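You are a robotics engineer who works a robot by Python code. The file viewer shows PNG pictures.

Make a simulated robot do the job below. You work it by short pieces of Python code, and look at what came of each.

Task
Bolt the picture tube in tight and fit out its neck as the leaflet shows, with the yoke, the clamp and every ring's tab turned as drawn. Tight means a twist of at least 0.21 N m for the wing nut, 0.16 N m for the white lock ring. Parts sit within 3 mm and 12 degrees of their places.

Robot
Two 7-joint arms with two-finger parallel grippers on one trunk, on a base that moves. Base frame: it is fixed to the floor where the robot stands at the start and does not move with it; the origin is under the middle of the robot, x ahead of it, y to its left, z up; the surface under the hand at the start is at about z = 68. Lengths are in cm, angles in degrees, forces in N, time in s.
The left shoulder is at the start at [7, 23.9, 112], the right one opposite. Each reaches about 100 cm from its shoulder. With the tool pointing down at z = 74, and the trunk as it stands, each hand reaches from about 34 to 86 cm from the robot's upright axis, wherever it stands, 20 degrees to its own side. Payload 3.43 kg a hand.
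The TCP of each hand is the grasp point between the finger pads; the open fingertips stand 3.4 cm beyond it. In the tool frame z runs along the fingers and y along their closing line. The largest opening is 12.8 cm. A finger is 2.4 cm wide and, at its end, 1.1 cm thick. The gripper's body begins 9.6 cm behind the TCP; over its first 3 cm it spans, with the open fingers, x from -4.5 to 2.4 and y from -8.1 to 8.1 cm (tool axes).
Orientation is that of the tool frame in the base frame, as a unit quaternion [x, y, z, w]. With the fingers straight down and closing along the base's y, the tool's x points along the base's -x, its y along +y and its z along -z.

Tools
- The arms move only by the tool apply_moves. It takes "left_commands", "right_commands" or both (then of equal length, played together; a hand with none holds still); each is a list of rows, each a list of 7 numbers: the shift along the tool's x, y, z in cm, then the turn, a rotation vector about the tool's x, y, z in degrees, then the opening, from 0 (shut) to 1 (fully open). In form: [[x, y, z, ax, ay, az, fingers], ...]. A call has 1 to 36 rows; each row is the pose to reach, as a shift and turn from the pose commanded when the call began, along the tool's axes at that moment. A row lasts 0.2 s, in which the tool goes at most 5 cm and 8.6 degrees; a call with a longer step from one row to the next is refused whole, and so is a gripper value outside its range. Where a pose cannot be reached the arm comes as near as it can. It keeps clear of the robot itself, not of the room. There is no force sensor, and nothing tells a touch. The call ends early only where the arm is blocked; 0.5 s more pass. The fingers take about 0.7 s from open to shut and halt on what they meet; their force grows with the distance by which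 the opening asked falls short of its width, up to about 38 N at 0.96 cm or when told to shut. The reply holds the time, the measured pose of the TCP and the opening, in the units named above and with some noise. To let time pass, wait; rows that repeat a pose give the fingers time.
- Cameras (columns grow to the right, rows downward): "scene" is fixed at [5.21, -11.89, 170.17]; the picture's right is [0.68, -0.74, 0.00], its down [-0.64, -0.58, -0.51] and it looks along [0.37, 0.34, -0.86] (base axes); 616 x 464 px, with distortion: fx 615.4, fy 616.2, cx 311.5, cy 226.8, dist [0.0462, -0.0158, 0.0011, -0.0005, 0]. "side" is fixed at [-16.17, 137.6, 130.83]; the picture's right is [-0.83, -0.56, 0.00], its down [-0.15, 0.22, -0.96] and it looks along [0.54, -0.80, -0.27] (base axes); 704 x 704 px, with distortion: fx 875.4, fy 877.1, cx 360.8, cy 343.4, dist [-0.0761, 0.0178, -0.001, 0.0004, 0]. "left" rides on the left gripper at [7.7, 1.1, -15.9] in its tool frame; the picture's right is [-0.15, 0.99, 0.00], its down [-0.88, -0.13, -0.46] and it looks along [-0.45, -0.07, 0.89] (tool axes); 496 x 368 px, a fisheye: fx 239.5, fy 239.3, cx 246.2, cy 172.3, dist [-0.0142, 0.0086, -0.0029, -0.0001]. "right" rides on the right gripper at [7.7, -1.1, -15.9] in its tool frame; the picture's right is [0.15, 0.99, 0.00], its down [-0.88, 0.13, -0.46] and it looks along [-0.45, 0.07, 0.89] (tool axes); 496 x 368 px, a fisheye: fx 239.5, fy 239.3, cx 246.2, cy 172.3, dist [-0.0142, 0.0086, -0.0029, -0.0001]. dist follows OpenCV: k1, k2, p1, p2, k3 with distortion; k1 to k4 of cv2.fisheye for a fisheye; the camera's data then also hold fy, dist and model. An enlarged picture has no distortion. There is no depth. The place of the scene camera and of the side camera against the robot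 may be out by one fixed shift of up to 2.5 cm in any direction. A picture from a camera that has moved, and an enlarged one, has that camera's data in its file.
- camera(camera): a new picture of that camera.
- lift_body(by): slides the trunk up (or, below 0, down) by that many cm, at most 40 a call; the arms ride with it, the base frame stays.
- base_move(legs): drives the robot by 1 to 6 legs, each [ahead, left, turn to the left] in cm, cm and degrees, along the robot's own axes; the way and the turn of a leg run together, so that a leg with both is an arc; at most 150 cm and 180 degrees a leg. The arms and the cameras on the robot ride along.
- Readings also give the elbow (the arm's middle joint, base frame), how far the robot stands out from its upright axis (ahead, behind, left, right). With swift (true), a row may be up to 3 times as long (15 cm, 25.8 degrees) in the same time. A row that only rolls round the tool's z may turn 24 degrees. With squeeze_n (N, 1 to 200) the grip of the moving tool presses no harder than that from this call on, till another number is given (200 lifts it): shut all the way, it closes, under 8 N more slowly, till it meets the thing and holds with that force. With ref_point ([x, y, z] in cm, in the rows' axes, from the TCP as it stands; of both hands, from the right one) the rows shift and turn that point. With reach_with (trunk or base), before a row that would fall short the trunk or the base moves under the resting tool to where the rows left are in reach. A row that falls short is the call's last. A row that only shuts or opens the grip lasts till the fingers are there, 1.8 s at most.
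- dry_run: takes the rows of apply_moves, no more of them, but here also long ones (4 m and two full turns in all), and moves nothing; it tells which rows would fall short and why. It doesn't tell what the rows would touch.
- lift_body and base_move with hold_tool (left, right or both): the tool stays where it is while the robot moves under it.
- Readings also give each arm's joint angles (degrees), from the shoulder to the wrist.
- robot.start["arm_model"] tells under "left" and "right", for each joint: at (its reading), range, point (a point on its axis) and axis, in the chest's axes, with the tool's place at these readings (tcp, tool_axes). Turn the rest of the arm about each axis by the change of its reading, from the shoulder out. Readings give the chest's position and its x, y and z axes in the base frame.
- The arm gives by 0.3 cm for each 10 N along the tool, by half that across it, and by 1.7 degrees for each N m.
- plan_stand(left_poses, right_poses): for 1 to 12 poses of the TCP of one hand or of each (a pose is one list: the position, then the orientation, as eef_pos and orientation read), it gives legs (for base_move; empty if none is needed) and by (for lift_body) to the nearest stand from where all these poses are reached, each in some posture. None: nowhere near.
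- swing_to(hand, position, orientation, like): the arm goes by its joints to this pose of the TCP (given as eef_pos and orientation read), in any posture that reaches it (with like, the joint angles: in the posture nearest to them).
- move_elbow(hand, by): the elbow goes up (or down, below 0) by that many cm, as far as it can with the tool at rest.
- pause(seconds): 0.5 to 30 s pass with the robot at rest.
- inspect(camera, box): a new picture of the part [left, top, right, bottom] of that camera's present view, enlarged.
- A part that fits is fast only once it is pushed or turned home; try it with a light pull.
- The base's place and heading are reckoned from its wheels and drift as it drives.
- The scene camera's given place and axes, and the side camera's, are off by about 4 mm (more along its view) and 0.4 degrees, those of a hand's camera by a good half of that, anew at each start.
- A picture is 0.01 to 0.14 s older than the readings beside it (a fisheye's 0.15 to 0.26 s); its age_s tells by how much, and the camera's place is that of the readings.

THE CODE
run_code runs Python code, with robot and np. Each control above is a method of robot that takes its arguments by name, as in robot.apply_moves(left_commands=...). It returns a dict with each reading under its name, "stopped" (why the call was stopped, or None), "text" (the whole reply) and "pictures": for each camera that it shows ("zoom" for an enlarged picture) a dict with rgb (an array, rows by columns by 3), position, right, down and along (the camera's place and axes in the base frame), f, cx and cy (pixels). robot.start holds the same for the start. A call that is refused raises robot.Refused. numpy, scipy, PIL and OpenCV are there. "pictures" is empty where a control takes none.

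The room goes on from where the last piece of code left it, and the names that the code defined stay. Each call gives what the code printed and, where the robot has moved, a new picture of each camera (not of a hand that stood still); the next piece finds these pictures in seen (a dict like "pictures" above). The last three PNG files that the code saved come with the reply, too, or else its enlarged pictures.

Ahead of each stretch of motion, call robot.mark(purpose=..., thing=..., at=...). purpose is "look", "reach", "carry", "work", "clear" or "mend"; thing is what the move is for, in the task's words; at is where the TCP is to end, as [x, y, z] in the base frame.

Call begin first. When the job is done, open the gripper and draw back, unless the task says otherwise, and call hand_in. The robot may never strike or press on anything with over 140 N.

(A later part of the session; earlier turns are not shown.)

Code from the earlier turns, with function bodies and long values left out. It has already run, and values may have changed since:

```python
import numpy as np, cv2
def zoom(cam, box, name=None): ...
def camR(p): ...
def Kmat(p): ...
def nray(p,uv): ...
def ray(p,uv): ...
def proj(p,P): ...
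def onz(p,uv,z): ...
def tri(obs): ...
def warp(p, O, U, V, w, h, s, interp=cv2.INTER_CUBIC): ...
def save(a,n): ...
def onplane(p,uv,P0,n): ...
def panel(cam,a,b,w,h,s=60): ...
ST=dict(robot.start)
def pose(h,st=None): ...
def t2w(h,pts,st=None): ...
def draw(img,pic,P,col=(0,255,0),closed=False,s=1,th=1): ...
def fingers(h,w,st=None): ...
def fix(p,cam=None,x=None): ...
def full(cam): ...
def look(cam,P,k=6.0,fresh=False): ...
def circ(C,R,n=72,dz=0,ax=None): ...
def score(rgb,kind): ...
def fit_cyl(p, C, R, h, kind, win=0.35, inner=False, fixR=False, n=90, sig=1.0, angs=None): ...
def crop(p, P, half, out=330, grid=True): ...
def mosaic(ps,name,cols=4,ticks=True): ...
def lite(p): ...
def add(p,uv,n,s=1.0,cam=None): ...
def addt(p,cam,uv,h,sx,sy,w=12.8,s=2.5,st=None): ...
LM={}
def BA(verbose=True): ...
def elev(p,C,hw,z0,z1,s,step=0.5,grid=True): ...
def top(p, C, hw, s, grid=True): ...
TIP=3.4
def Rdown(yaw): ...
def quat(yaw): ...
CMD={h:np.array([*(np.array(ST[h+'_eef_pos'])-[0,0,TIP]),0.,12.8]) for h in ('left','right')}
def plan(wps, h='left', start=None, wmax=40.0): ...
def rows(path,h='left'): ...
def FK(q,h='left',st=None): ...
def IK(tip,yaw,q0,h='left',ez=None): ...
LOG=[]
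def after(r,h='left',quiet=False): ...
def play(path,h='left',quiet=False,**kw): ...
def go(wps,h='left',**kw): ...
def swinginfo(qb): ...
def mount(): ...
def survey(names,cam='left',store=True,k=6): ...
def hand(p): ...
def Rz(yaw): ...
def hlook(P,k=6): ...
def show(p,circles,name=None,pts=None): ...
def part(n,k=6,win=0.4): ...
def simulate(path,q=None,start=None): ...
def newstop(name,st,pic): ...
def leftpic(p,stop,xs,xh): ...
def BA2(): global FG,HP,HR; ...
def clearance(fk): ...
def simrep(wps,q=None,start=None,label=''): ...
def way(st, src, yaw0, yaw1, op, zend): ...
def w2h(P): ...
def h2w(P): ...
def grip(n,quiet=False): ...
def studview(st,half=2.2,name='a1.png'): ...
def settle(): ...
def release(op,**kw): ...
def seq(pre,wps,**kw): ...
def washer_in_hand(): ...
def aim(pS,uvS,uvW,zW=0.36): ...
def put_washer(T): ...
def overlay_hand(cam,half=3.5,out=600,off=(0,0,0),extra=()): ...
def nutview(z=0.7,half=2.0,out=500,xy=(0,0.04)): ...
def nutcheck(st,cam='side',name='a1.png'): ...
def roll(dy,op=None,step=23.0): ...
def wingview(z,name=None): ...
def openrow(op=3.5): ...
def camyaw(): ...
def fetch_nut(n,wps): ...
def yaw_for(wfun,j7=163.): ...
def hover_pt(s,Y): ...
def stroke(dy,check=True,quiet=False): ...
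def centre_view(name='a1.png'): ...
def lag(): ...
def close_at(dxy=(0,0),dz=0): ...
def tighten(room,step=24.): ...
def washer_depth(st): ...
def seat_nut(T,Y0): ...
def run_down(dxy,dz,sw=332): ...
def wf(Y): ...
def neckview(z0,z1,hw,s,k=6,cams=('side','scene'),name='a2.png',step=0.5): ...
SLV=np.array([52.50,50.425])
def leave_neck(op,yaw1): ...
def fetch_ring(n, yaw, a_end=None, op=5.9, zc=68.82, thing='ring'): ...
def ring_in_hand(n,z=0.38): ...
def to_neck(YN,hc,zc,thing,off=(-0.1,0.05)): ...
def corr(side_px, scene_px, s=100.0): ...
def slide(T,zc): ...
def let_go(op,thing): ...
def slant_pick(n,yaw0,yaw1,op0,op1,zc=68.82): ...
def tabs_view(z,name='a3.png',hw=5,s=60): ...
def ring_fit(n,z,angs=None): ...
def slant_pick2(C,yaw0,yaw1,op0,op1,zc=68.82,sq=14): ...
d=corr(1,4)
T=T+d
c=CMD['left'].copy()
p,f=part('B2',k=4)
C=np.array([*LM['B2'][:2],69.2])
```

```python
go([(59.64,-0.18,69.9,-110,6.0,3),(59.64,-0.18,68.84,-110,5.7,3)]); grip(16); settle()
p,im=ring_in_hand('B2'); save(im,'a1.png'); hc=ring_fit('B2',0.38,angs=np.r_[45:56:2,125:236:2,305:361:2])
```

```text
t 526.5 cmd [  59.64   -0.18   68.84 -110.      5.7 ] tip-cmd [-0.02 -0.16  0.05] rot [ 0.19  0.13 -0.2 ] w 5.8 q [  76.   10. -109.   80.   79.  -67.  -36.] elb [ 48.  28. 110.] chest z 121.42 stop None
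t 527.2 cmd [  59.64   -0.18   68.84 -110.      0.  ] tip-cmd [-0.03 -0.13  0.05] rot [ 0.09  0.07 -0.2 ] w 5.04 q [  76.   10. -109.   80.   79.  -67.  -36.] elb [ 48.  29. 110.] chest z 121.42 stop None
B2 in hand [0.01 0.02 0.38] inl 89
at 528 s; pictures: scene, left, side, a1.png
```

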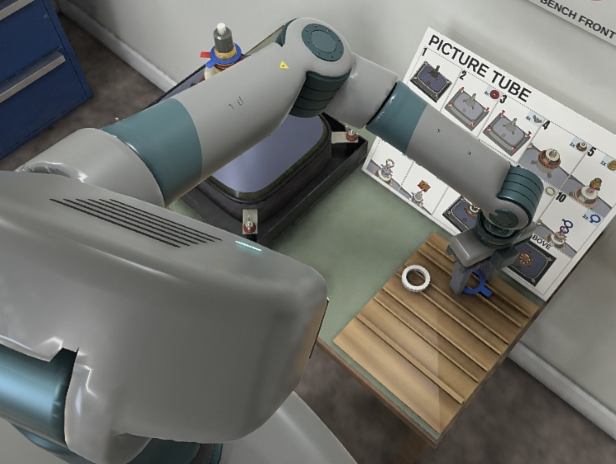

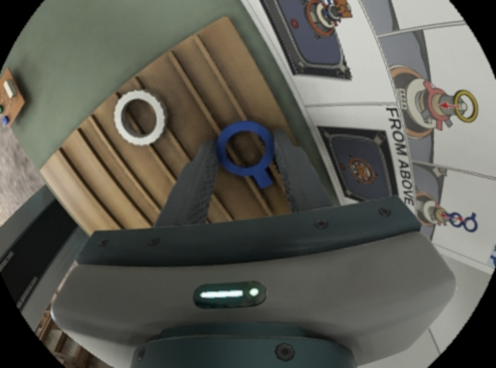

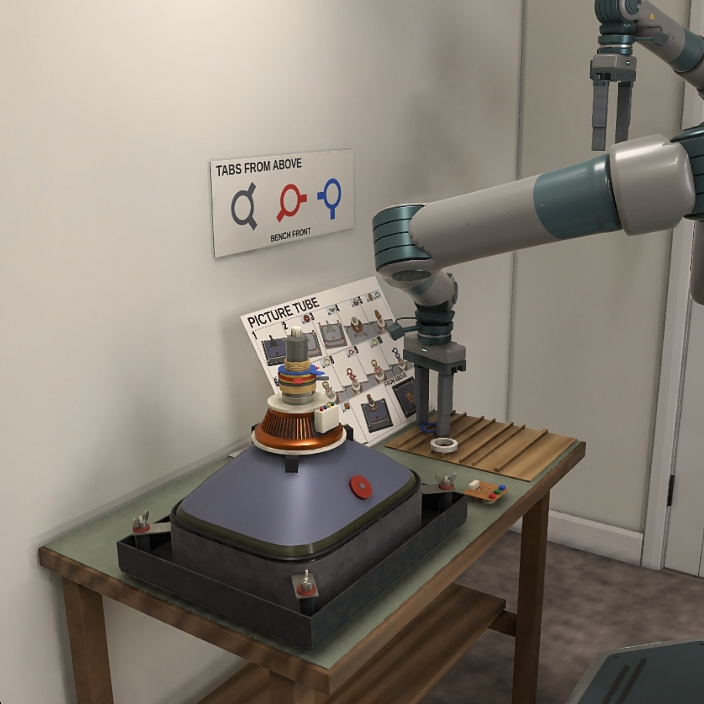

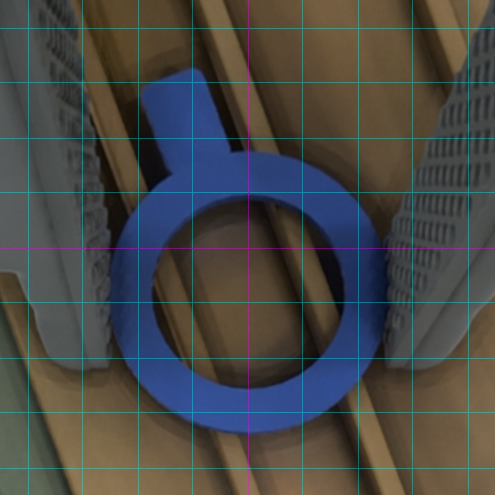

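```python
T=to_neck(70.3,hc[:2],96.8,'blue ring',off=(-0.06,-0.03))
print(T, ST['left_width'])
neckview(93.5,99.5,4,100)
p,im=ring_in_hand('B2'); save(top(p,np.array([0,0.04,0.5]),5,55),'a1.png')
```

```text
rows 33 clear 10.8 err 0.00 q [ 103.   74. -102.  104.   93.  -89.   99.]
t 535.5 cmd [52.45 50.38 96.8  70.3   0.  ] tip-cmd [ 0.01  0.29 -0.07] rot [-0.19 -0.13 -0.25] w 5.04 q [ 102.   75. -102.  105.   93.  -89.  100.] elb [ 21.  65. 124.] chest z 121.47 stop None
[52.45 50.38] 5.04
at 536 s; pictures: scene, left, side, a2.png, a1.png
```

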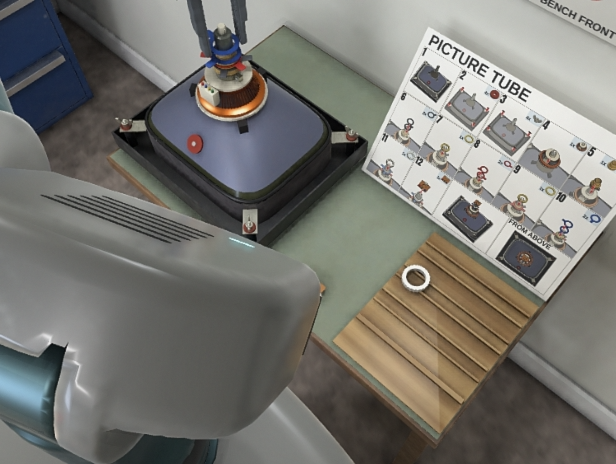

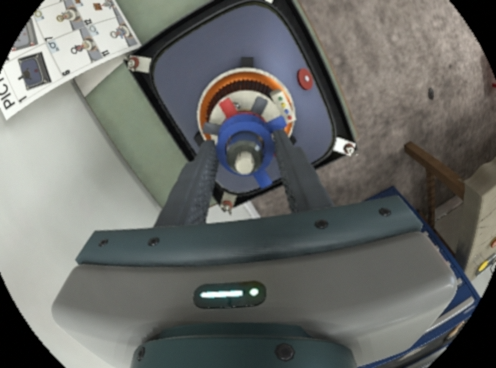

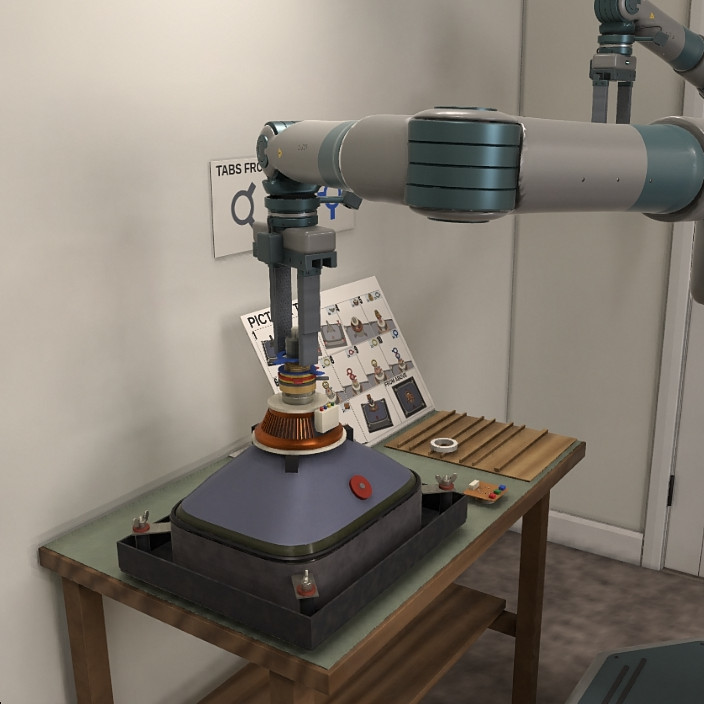

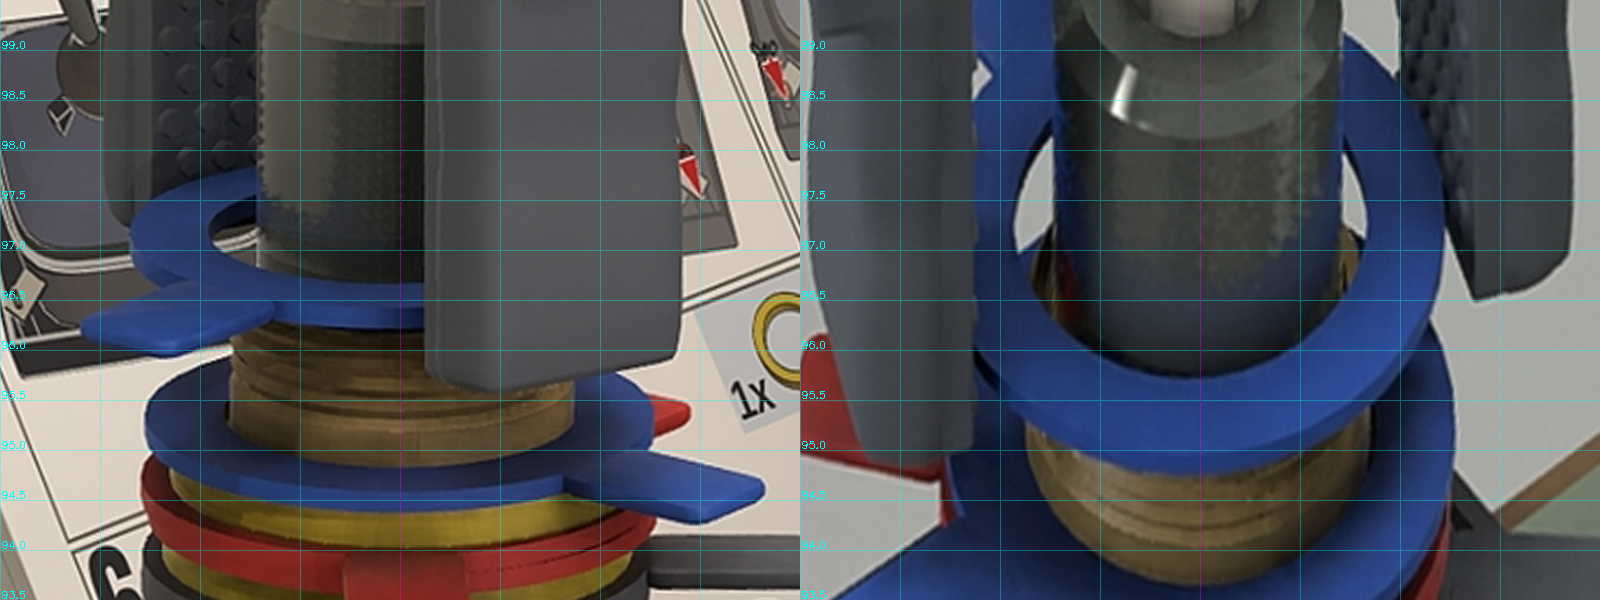

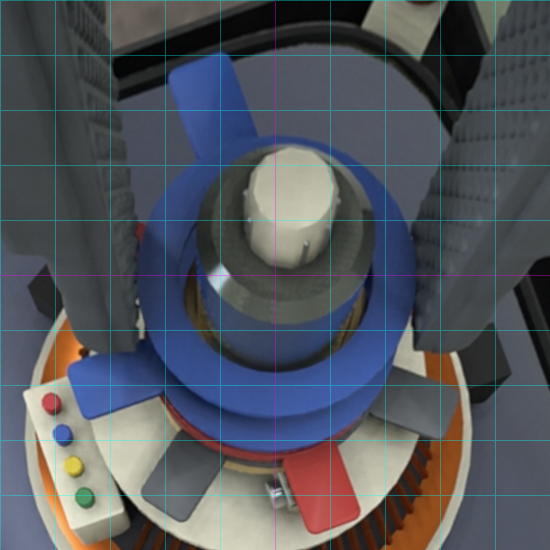

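```python
d=corr(-17,-7.5); print(d); T=T+np.array([d[0],d[1]*0.45])
robot.mark(purpose='carry',thing='blue ring',at=[T[0],T[1],95.65+TIP])
c=CMD['left'].copy()
go([(T[0],T[1],c[2]-0.1,c[3],0,0.6),(T[0],T[1],c[2]-0.35,c[3],0,1.2)])
neckview(93.5,99.5,4,100)
```

```text
[-0.06 -0.2 ]
t 537.0 cmd [52.39 50.29 96.45 70.3   0.  ] tip-cmd [0.   0.02 0.09] rot [-0.03 -0.16 -0.16] w 5.04 q [ 102.   74. -102.  105.   93.  -89.  100.] elb [ 21.  64. 124.] chest z 121.47 stop None
at 537 s; pictures: scene, side, a2.png
```

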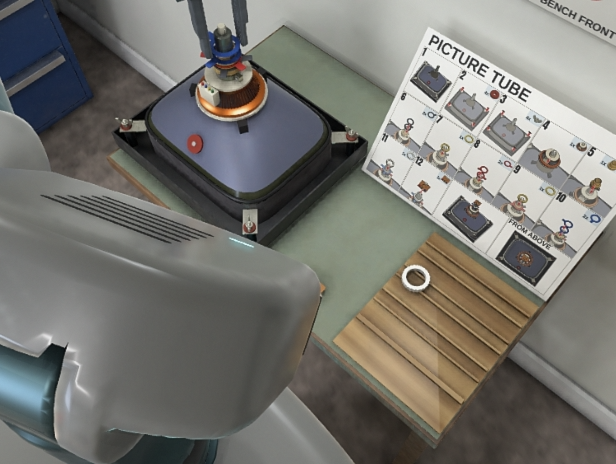

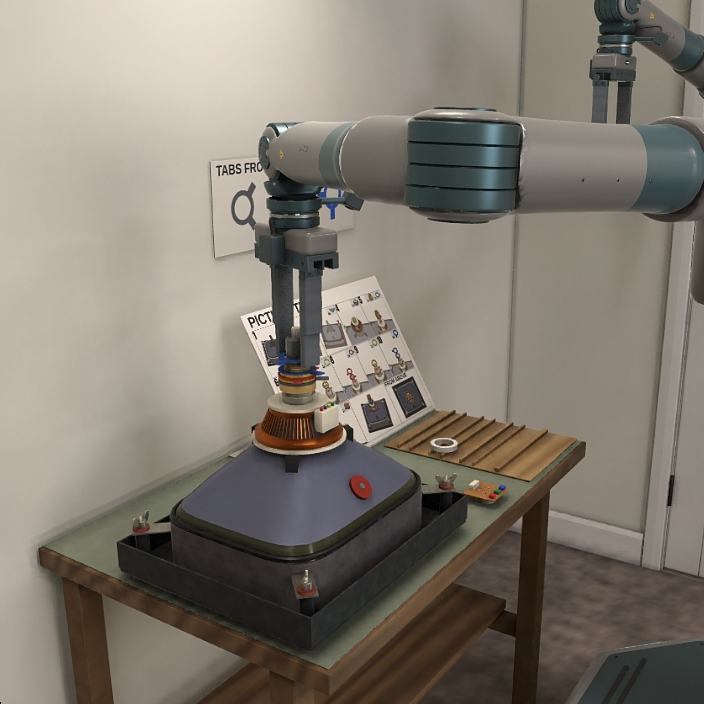

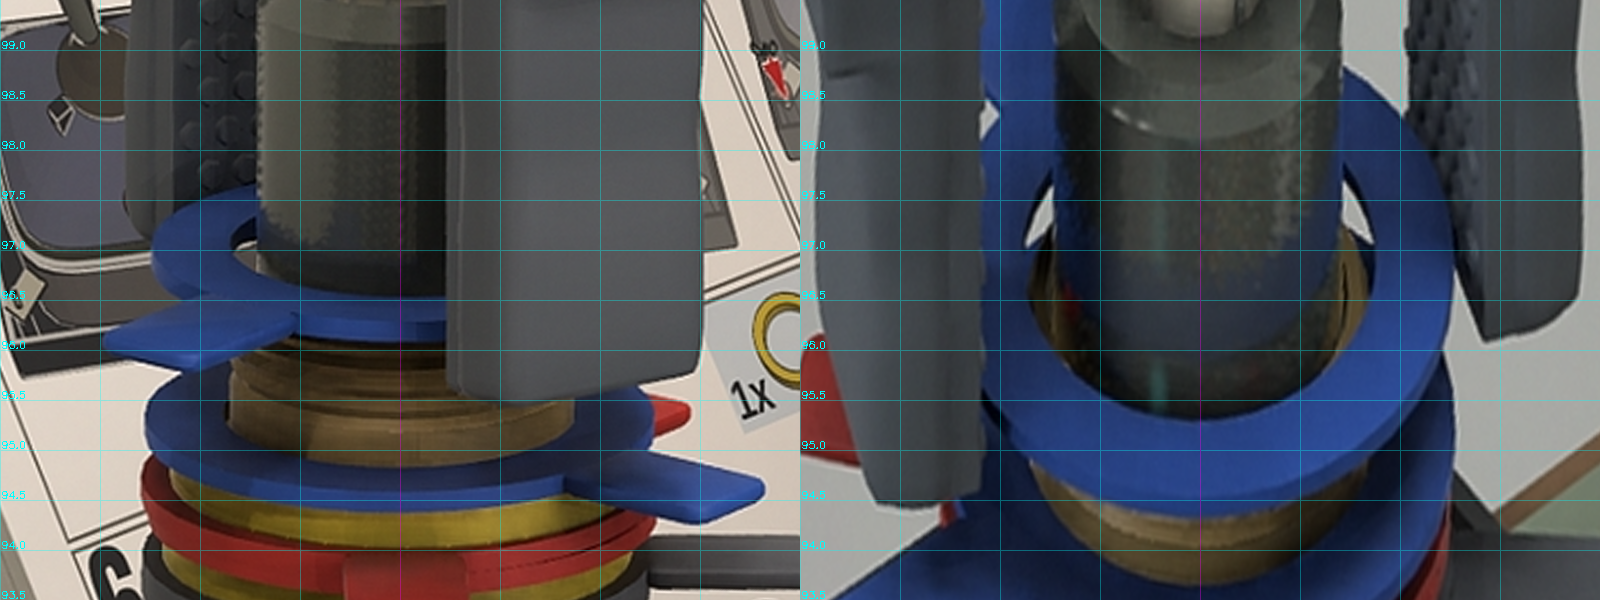

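```python
d=corr(2,5.5); print(d); T=T+d
c=CMD['left'].copy()
go([(T[0],T[1],c[2]-0.1,c[3],0,0.6),(T[0],T[1],95.68,c[3],0,1.5)]); settle()
neckview(92.5,98.5,4,100)
```

```text
[-0.02  0.06]
t 538.1 cmd [52.37 50.35 95.68 70.3   0.  ] tip-cmd [0.02 0.04 0.02] rot [-0.03 -0.16 -0.16] w 5.04 q [ 101.   75. -102.  105.   93.  -88.  100.] elb [ 21.  65. 124.] chest z 121.47 stop None
at 539 s; pictures: scene, left, side, a2.png
```

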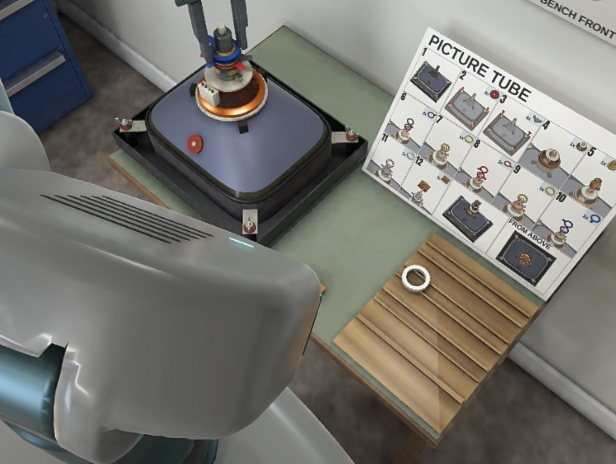

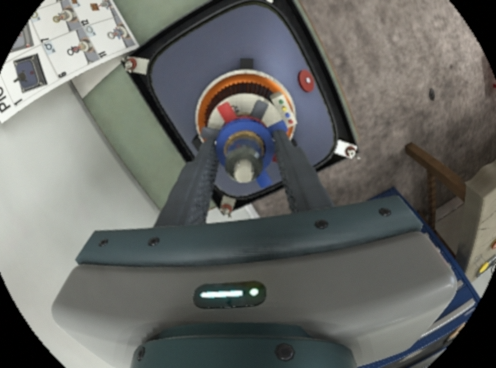

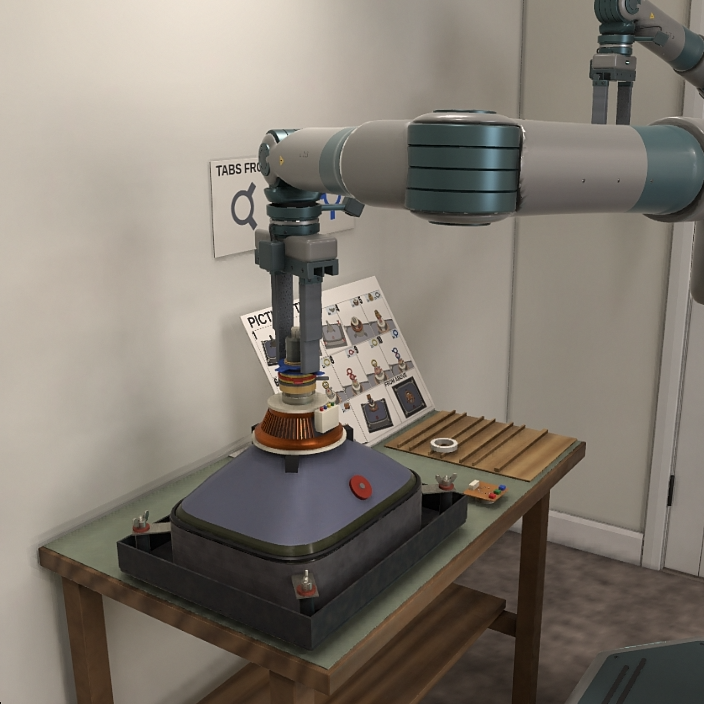

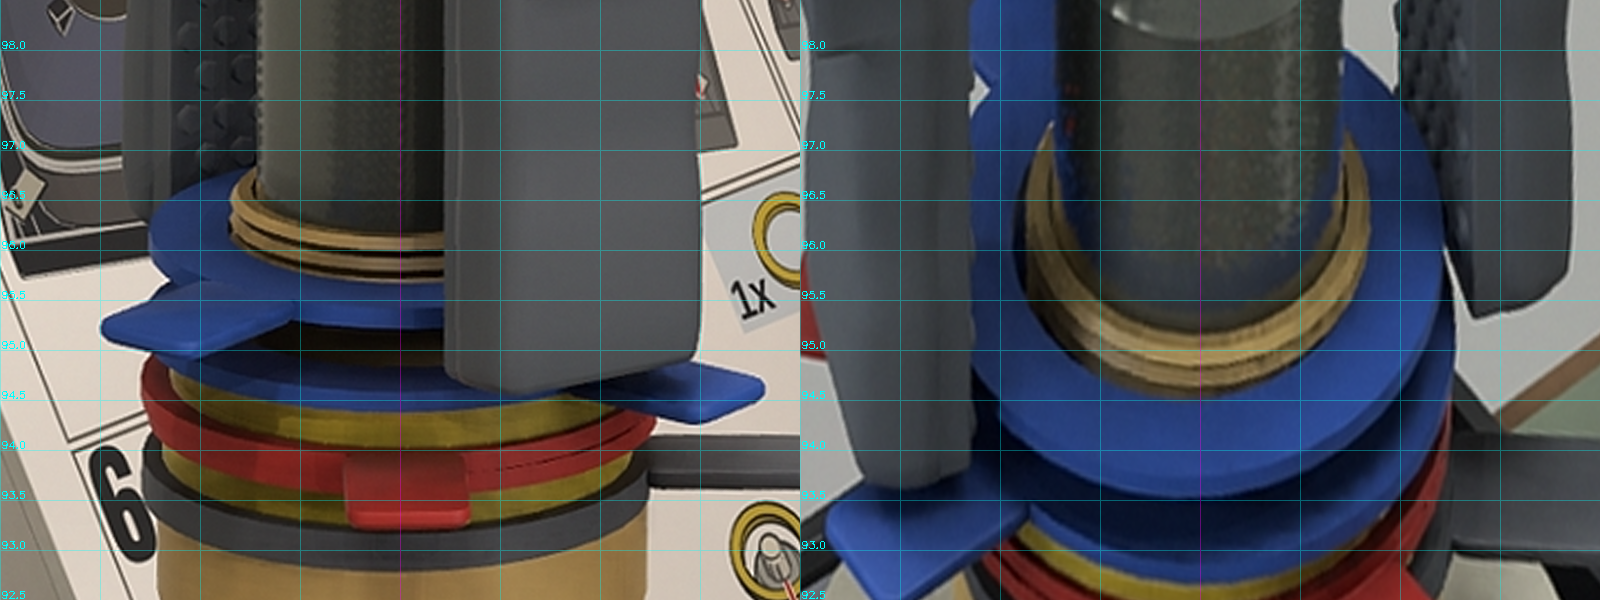

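```python
let_go(5.9,'blue ring')
neckview(92.5,98.5,4,100); tabs_view(95.5)
```

```text
at 539 s; pictures: scene, left, side, a2.png, a3.png
```

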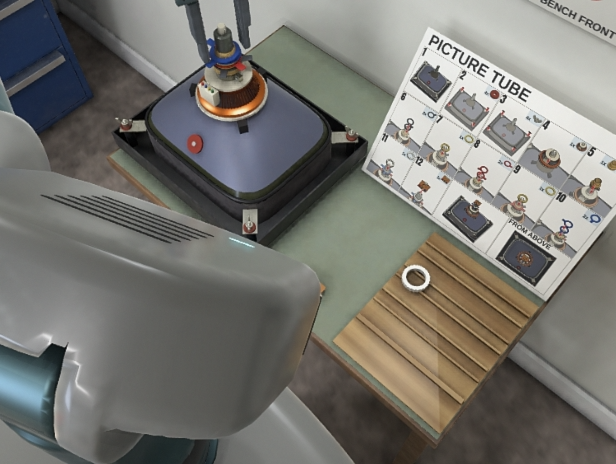

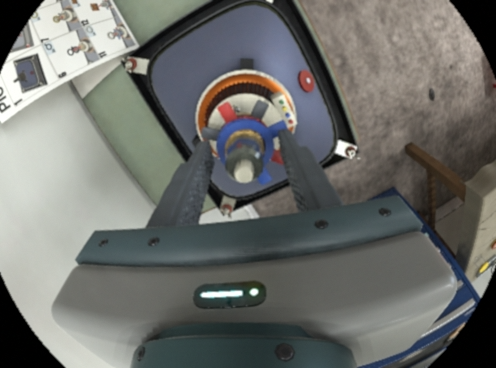

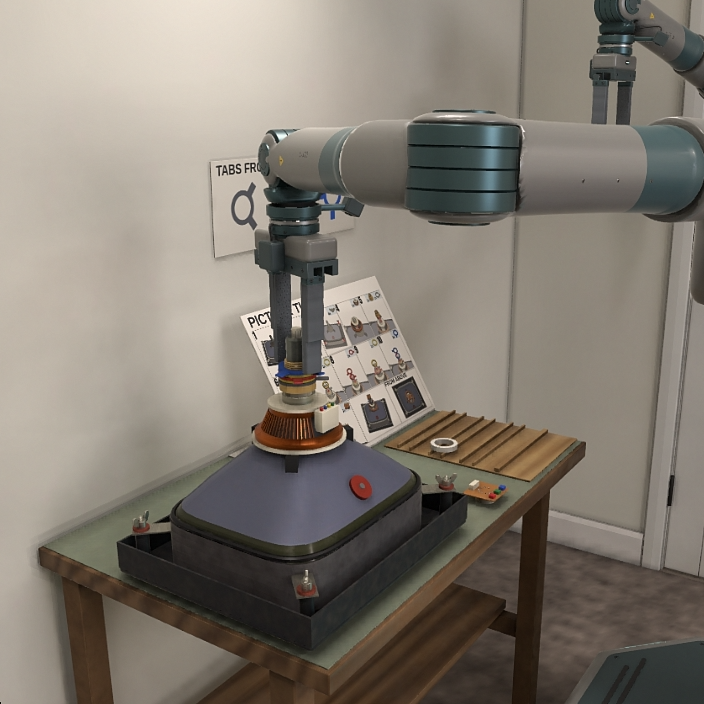

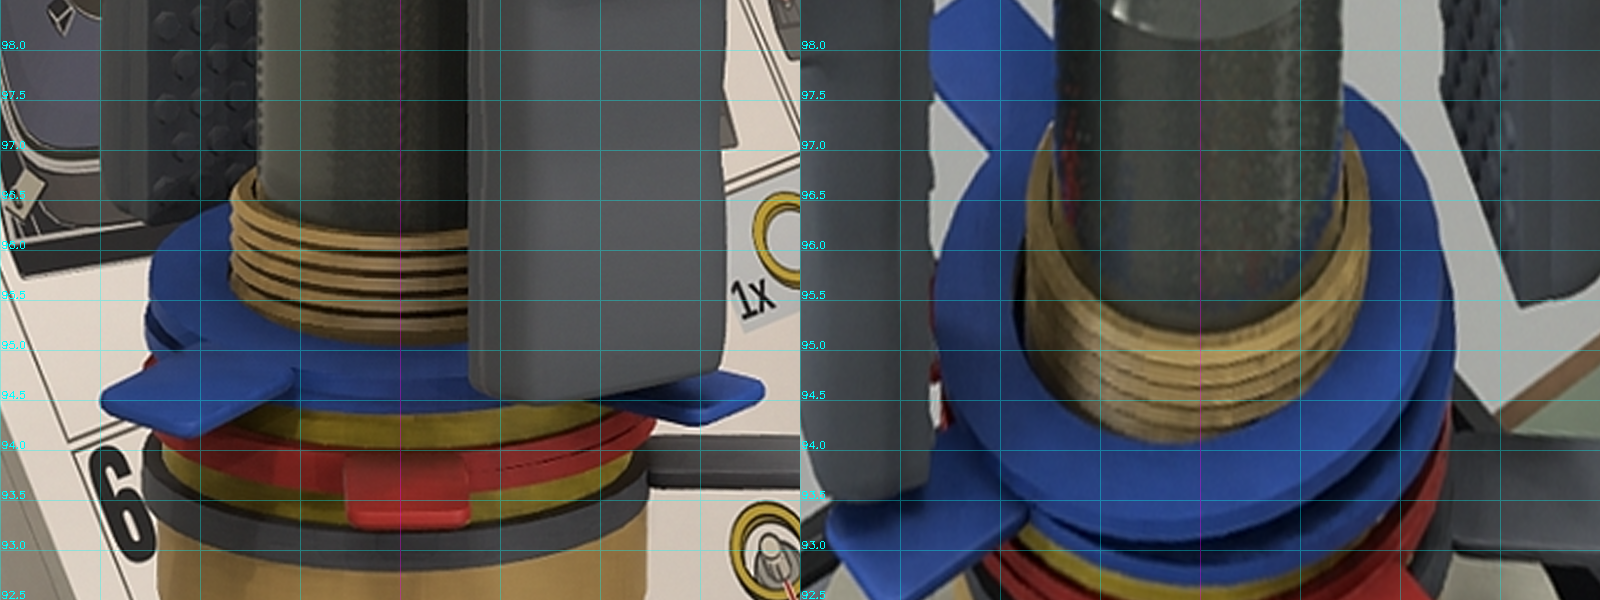

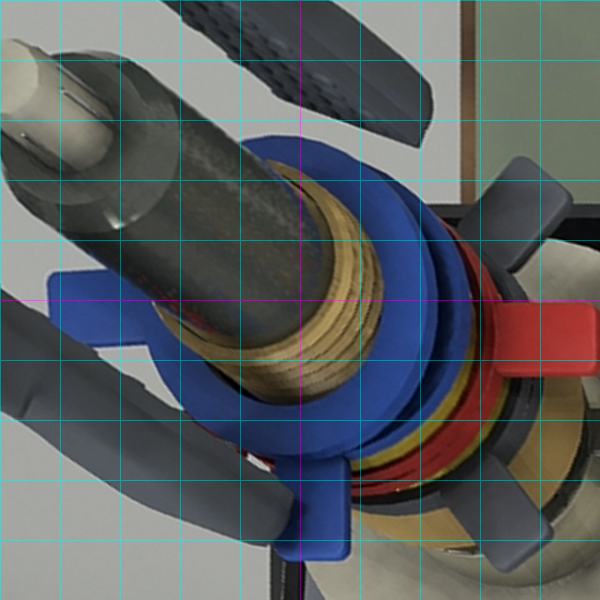

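```python
import time; time.sleep(1.0)
neckview(92.5,98.5,4,100)
P=w2h(np.array([*SLV,95.5])); p=hlook(P,3.6); save(elev(p,P,4,P[2]-3,P[2]+3,100,0.5) if False else top(p,P,4.5,80),'a1.png')
```

```text
at 539 s; pictures: a2.png, a1.png
```

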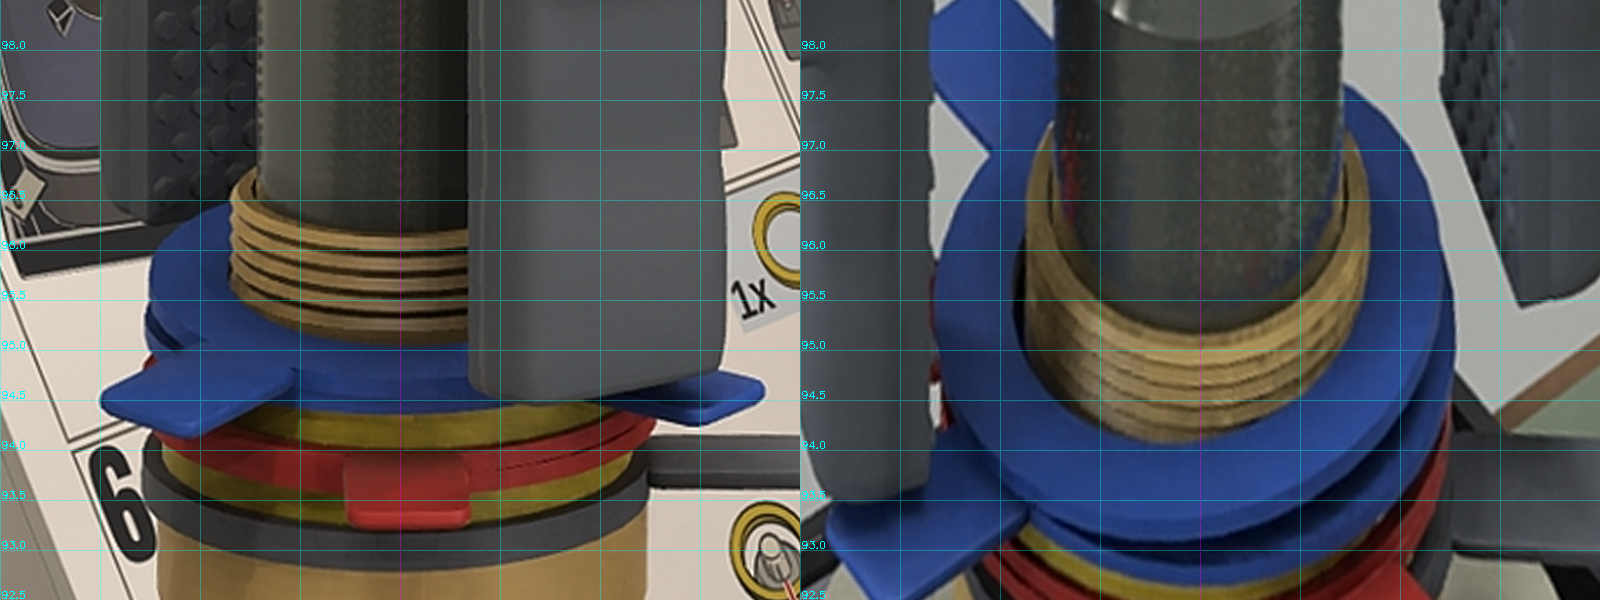

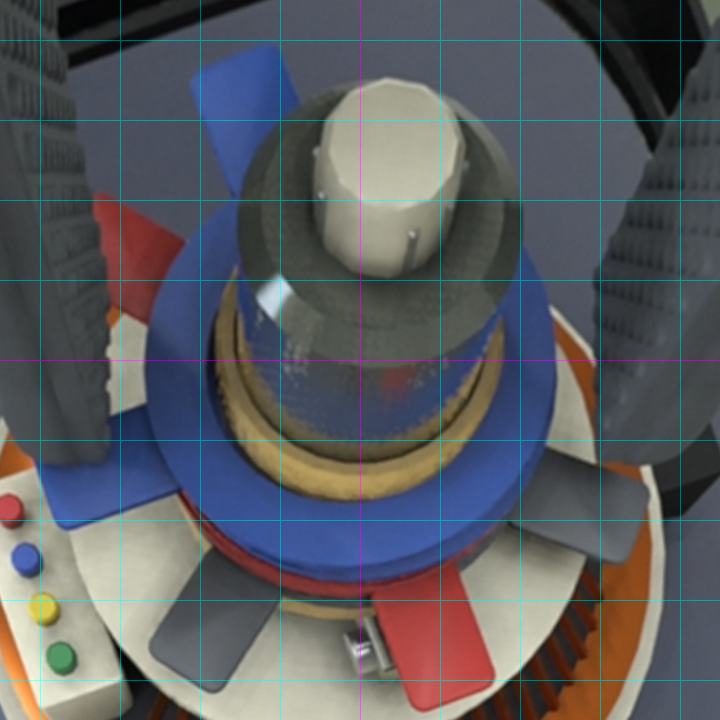

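```python
c=CMD['left'].copy(); X0,Y0_=52.43,50.37
robot.mark(purpose='mend',thing='blue ring',at=[X0,Y0_,95.7+TIP])
seq([],[(c[0],c[1],96.5,c[3],5.9,5,0.3),(X0,Y0_,97.0,58,5.0,5,0.2),(X0,Y0_,96.6,48,4.2,4,0.1),(X0,Y0_,95.72,48,4.2,1.5)])
neckview(92.5,98.5,4,100); tabs_view(95.5)
```

```text
rows 8 clear 9.7 err 0.00 q [ 101.   74. -102.  104.   93.  -88.   78.]
t 541.2 cmd [52.43 50.37 95.72 48.    4.2 ] tip-cmd [ 0.04 -0.08  0.28] rot [-0.36 -0.04  0.31] w 4.34 q [ 100.   74. -100.  105.   93.  -89.   78.] elb [ 21.  64. 124.] chest z 121.51 stop None
at 541 s; pictures: scene, left, side, a2.png, a3.png
```

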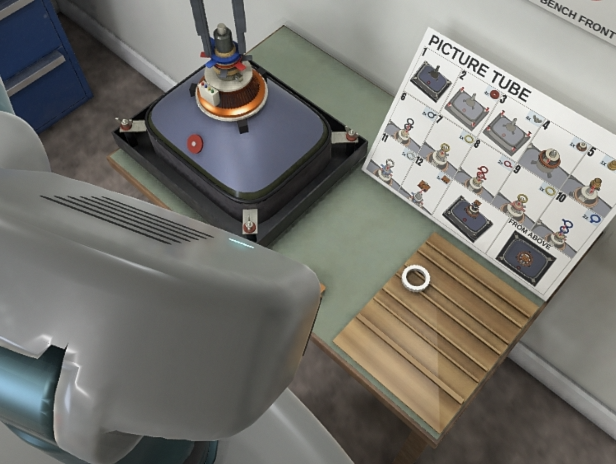

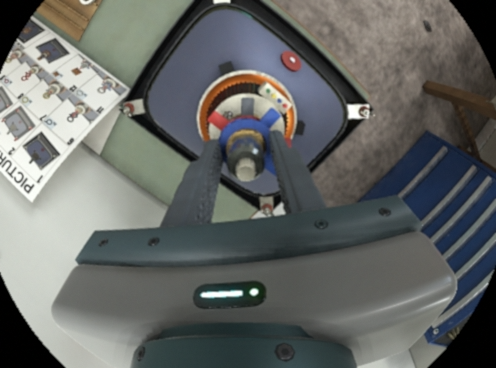

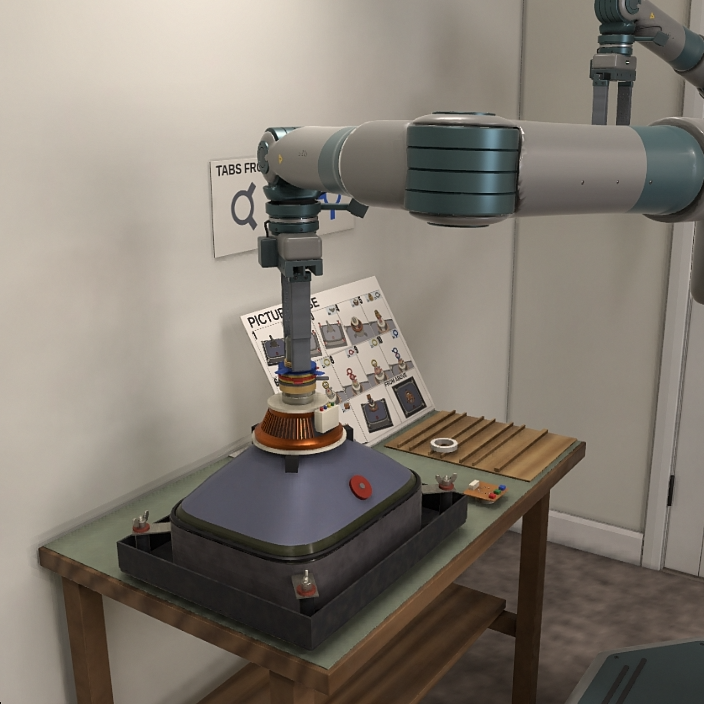

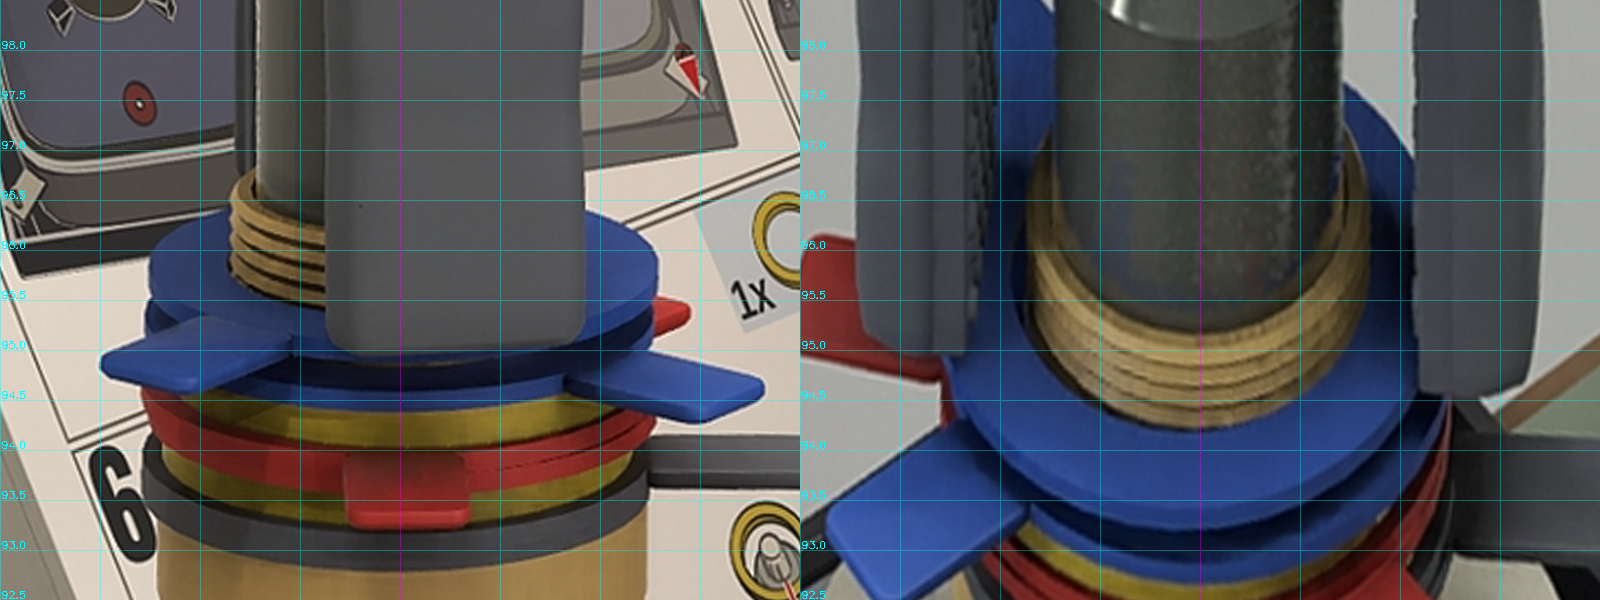

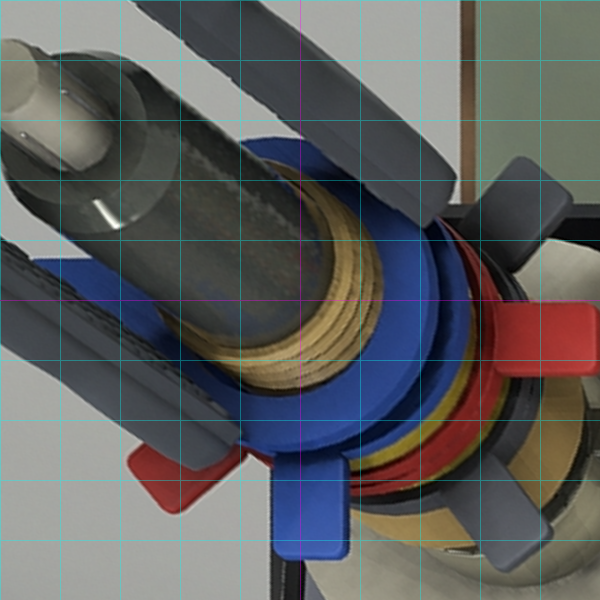

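```python
c=CMD['left'].copy()
go([(c[0]+0.15,c[1]-0.13,95.75,48,4.2,0.4)]); settle(); print(LOG[-1][2])
neckview(92.5,98.5,4,100); tabs_view(95.5)
```

```text
t 542.3 cmd [52.58 50.24 95.75 48.    4.2 ] tip-cmd [ 0.17  0.04 -0.01] rot [-0.06 -0.15 -0.2 ] w 4.31 q [ 100.   74. -100.  105.   92.  -89.   78.] elb [ 21.  64. 124.] chest z 121.49 stop None
[52.78 50.27 95.72]
at 543 s; pictures: scene, side, a2.png, a3.png
```

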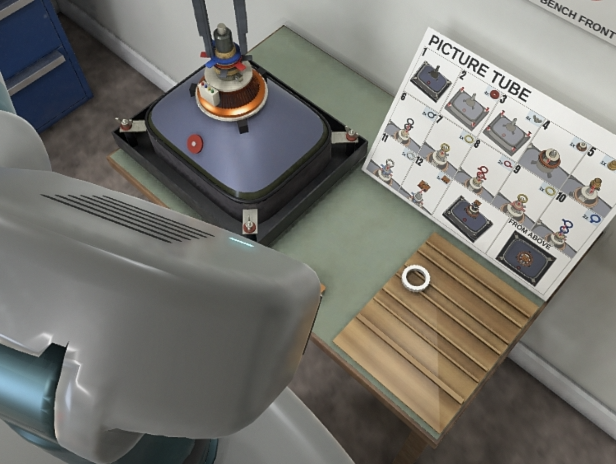

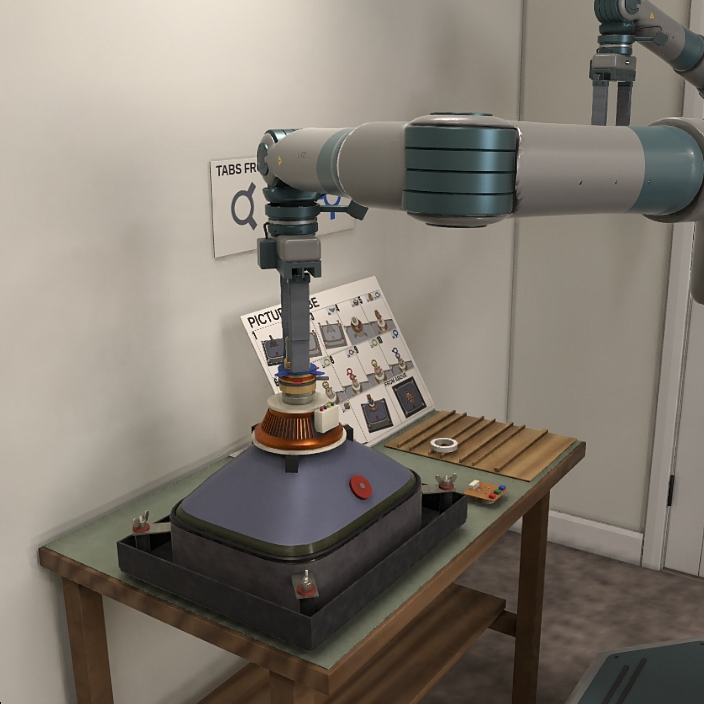

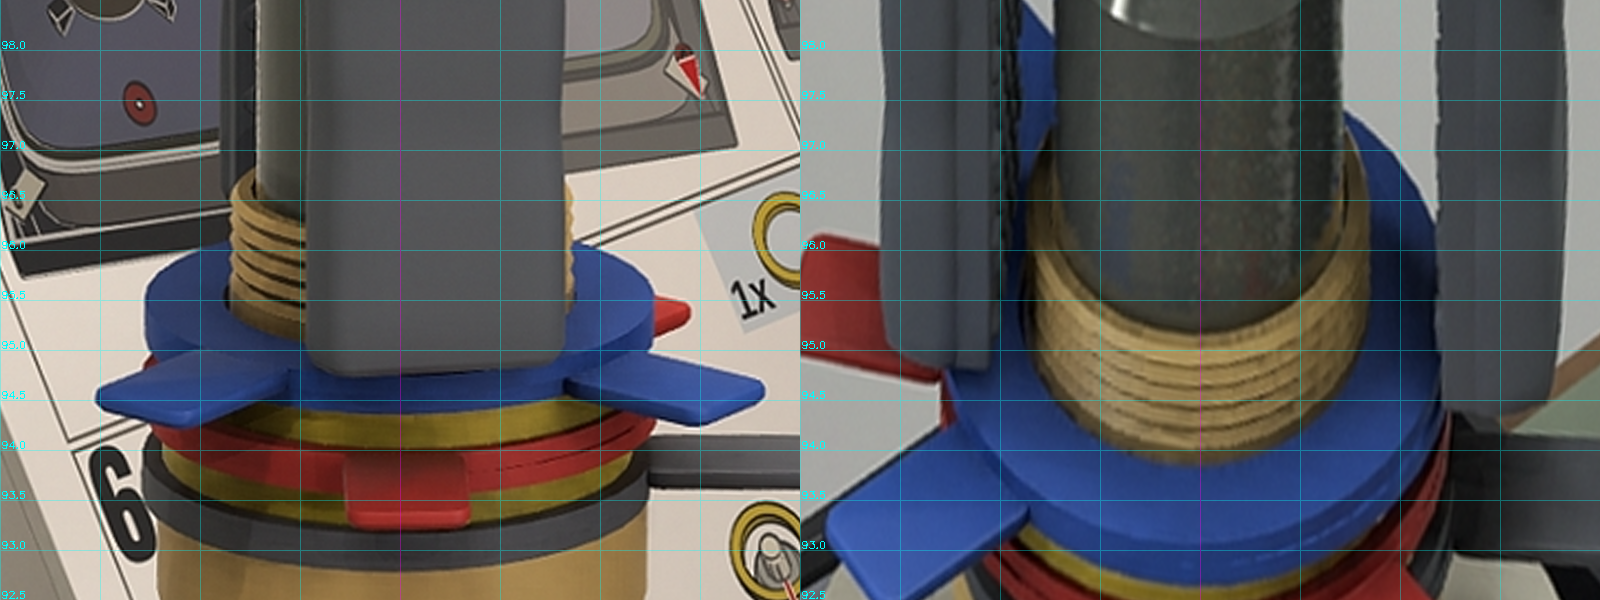

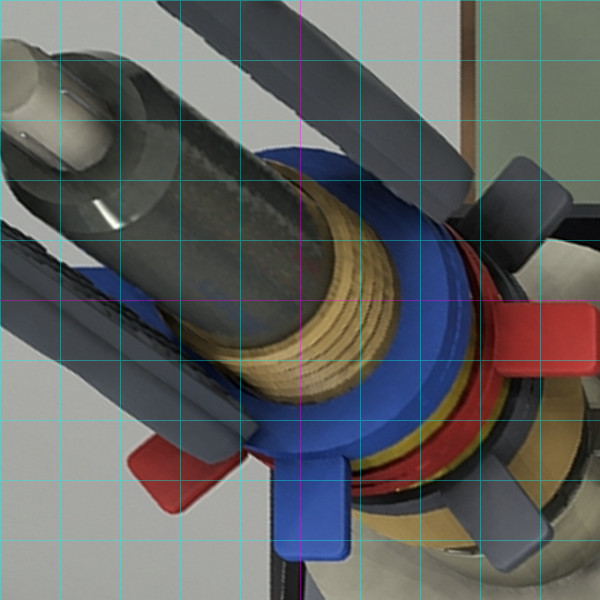

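```python
C=LM['L']; print(C); robot.mark(purpose='reach',thing='white lock ring',at=[C[0],C[1],69.3+TIP])
seq([],[(52.47,50.35,97.2,48,5.2,6,0.5),(52.47,50.35,104.5,48,5.8,16,3),(50.5,37,101.5,55,5.8,22,6),(C[0],C[1],80,68,5.8,22,4),(C[0],C[1],71.0,68,5.8,12)]); settle()
p,f=part('L',k=4); print(h2w(f['C']),f['inl'],LM['L'])
save(top(look('left',np.array([*C[:2],69.98]),3.0),np.array([*C[:2],69.98]),5,70),'a1.png'); neckview(92.5,98.5,4,100)
```

```text
[53.28  7.08 69.52]
rows 20 clear 10.0 err 0.00 q [  76.   23. -108.  100.   72.  -70.  151.]
t 547.6 cmd [53.28  7.08 71.   68.    5.8 ] tip-cmd [ 0.13 -0.09 -0.11] rot [ 0.    0.   -0.02] w 5.84 q [  77.   23. -109.  101.   72.  -69.  152.] elb [ 46.  38. 111.] chest z 121.26 stop None
L in hand [-0.02  0.09 -1.46] -> cmd xy [53.19  7.1  69.52] d [-0.09  0.02  0.  ] R 2.399 med 0.45 inl 51
[53.19  7.1  69.52] 51 [53.28  7.08 69.52]
at 548 s; pictures: scene, left, side, a1.png, a2.png
```

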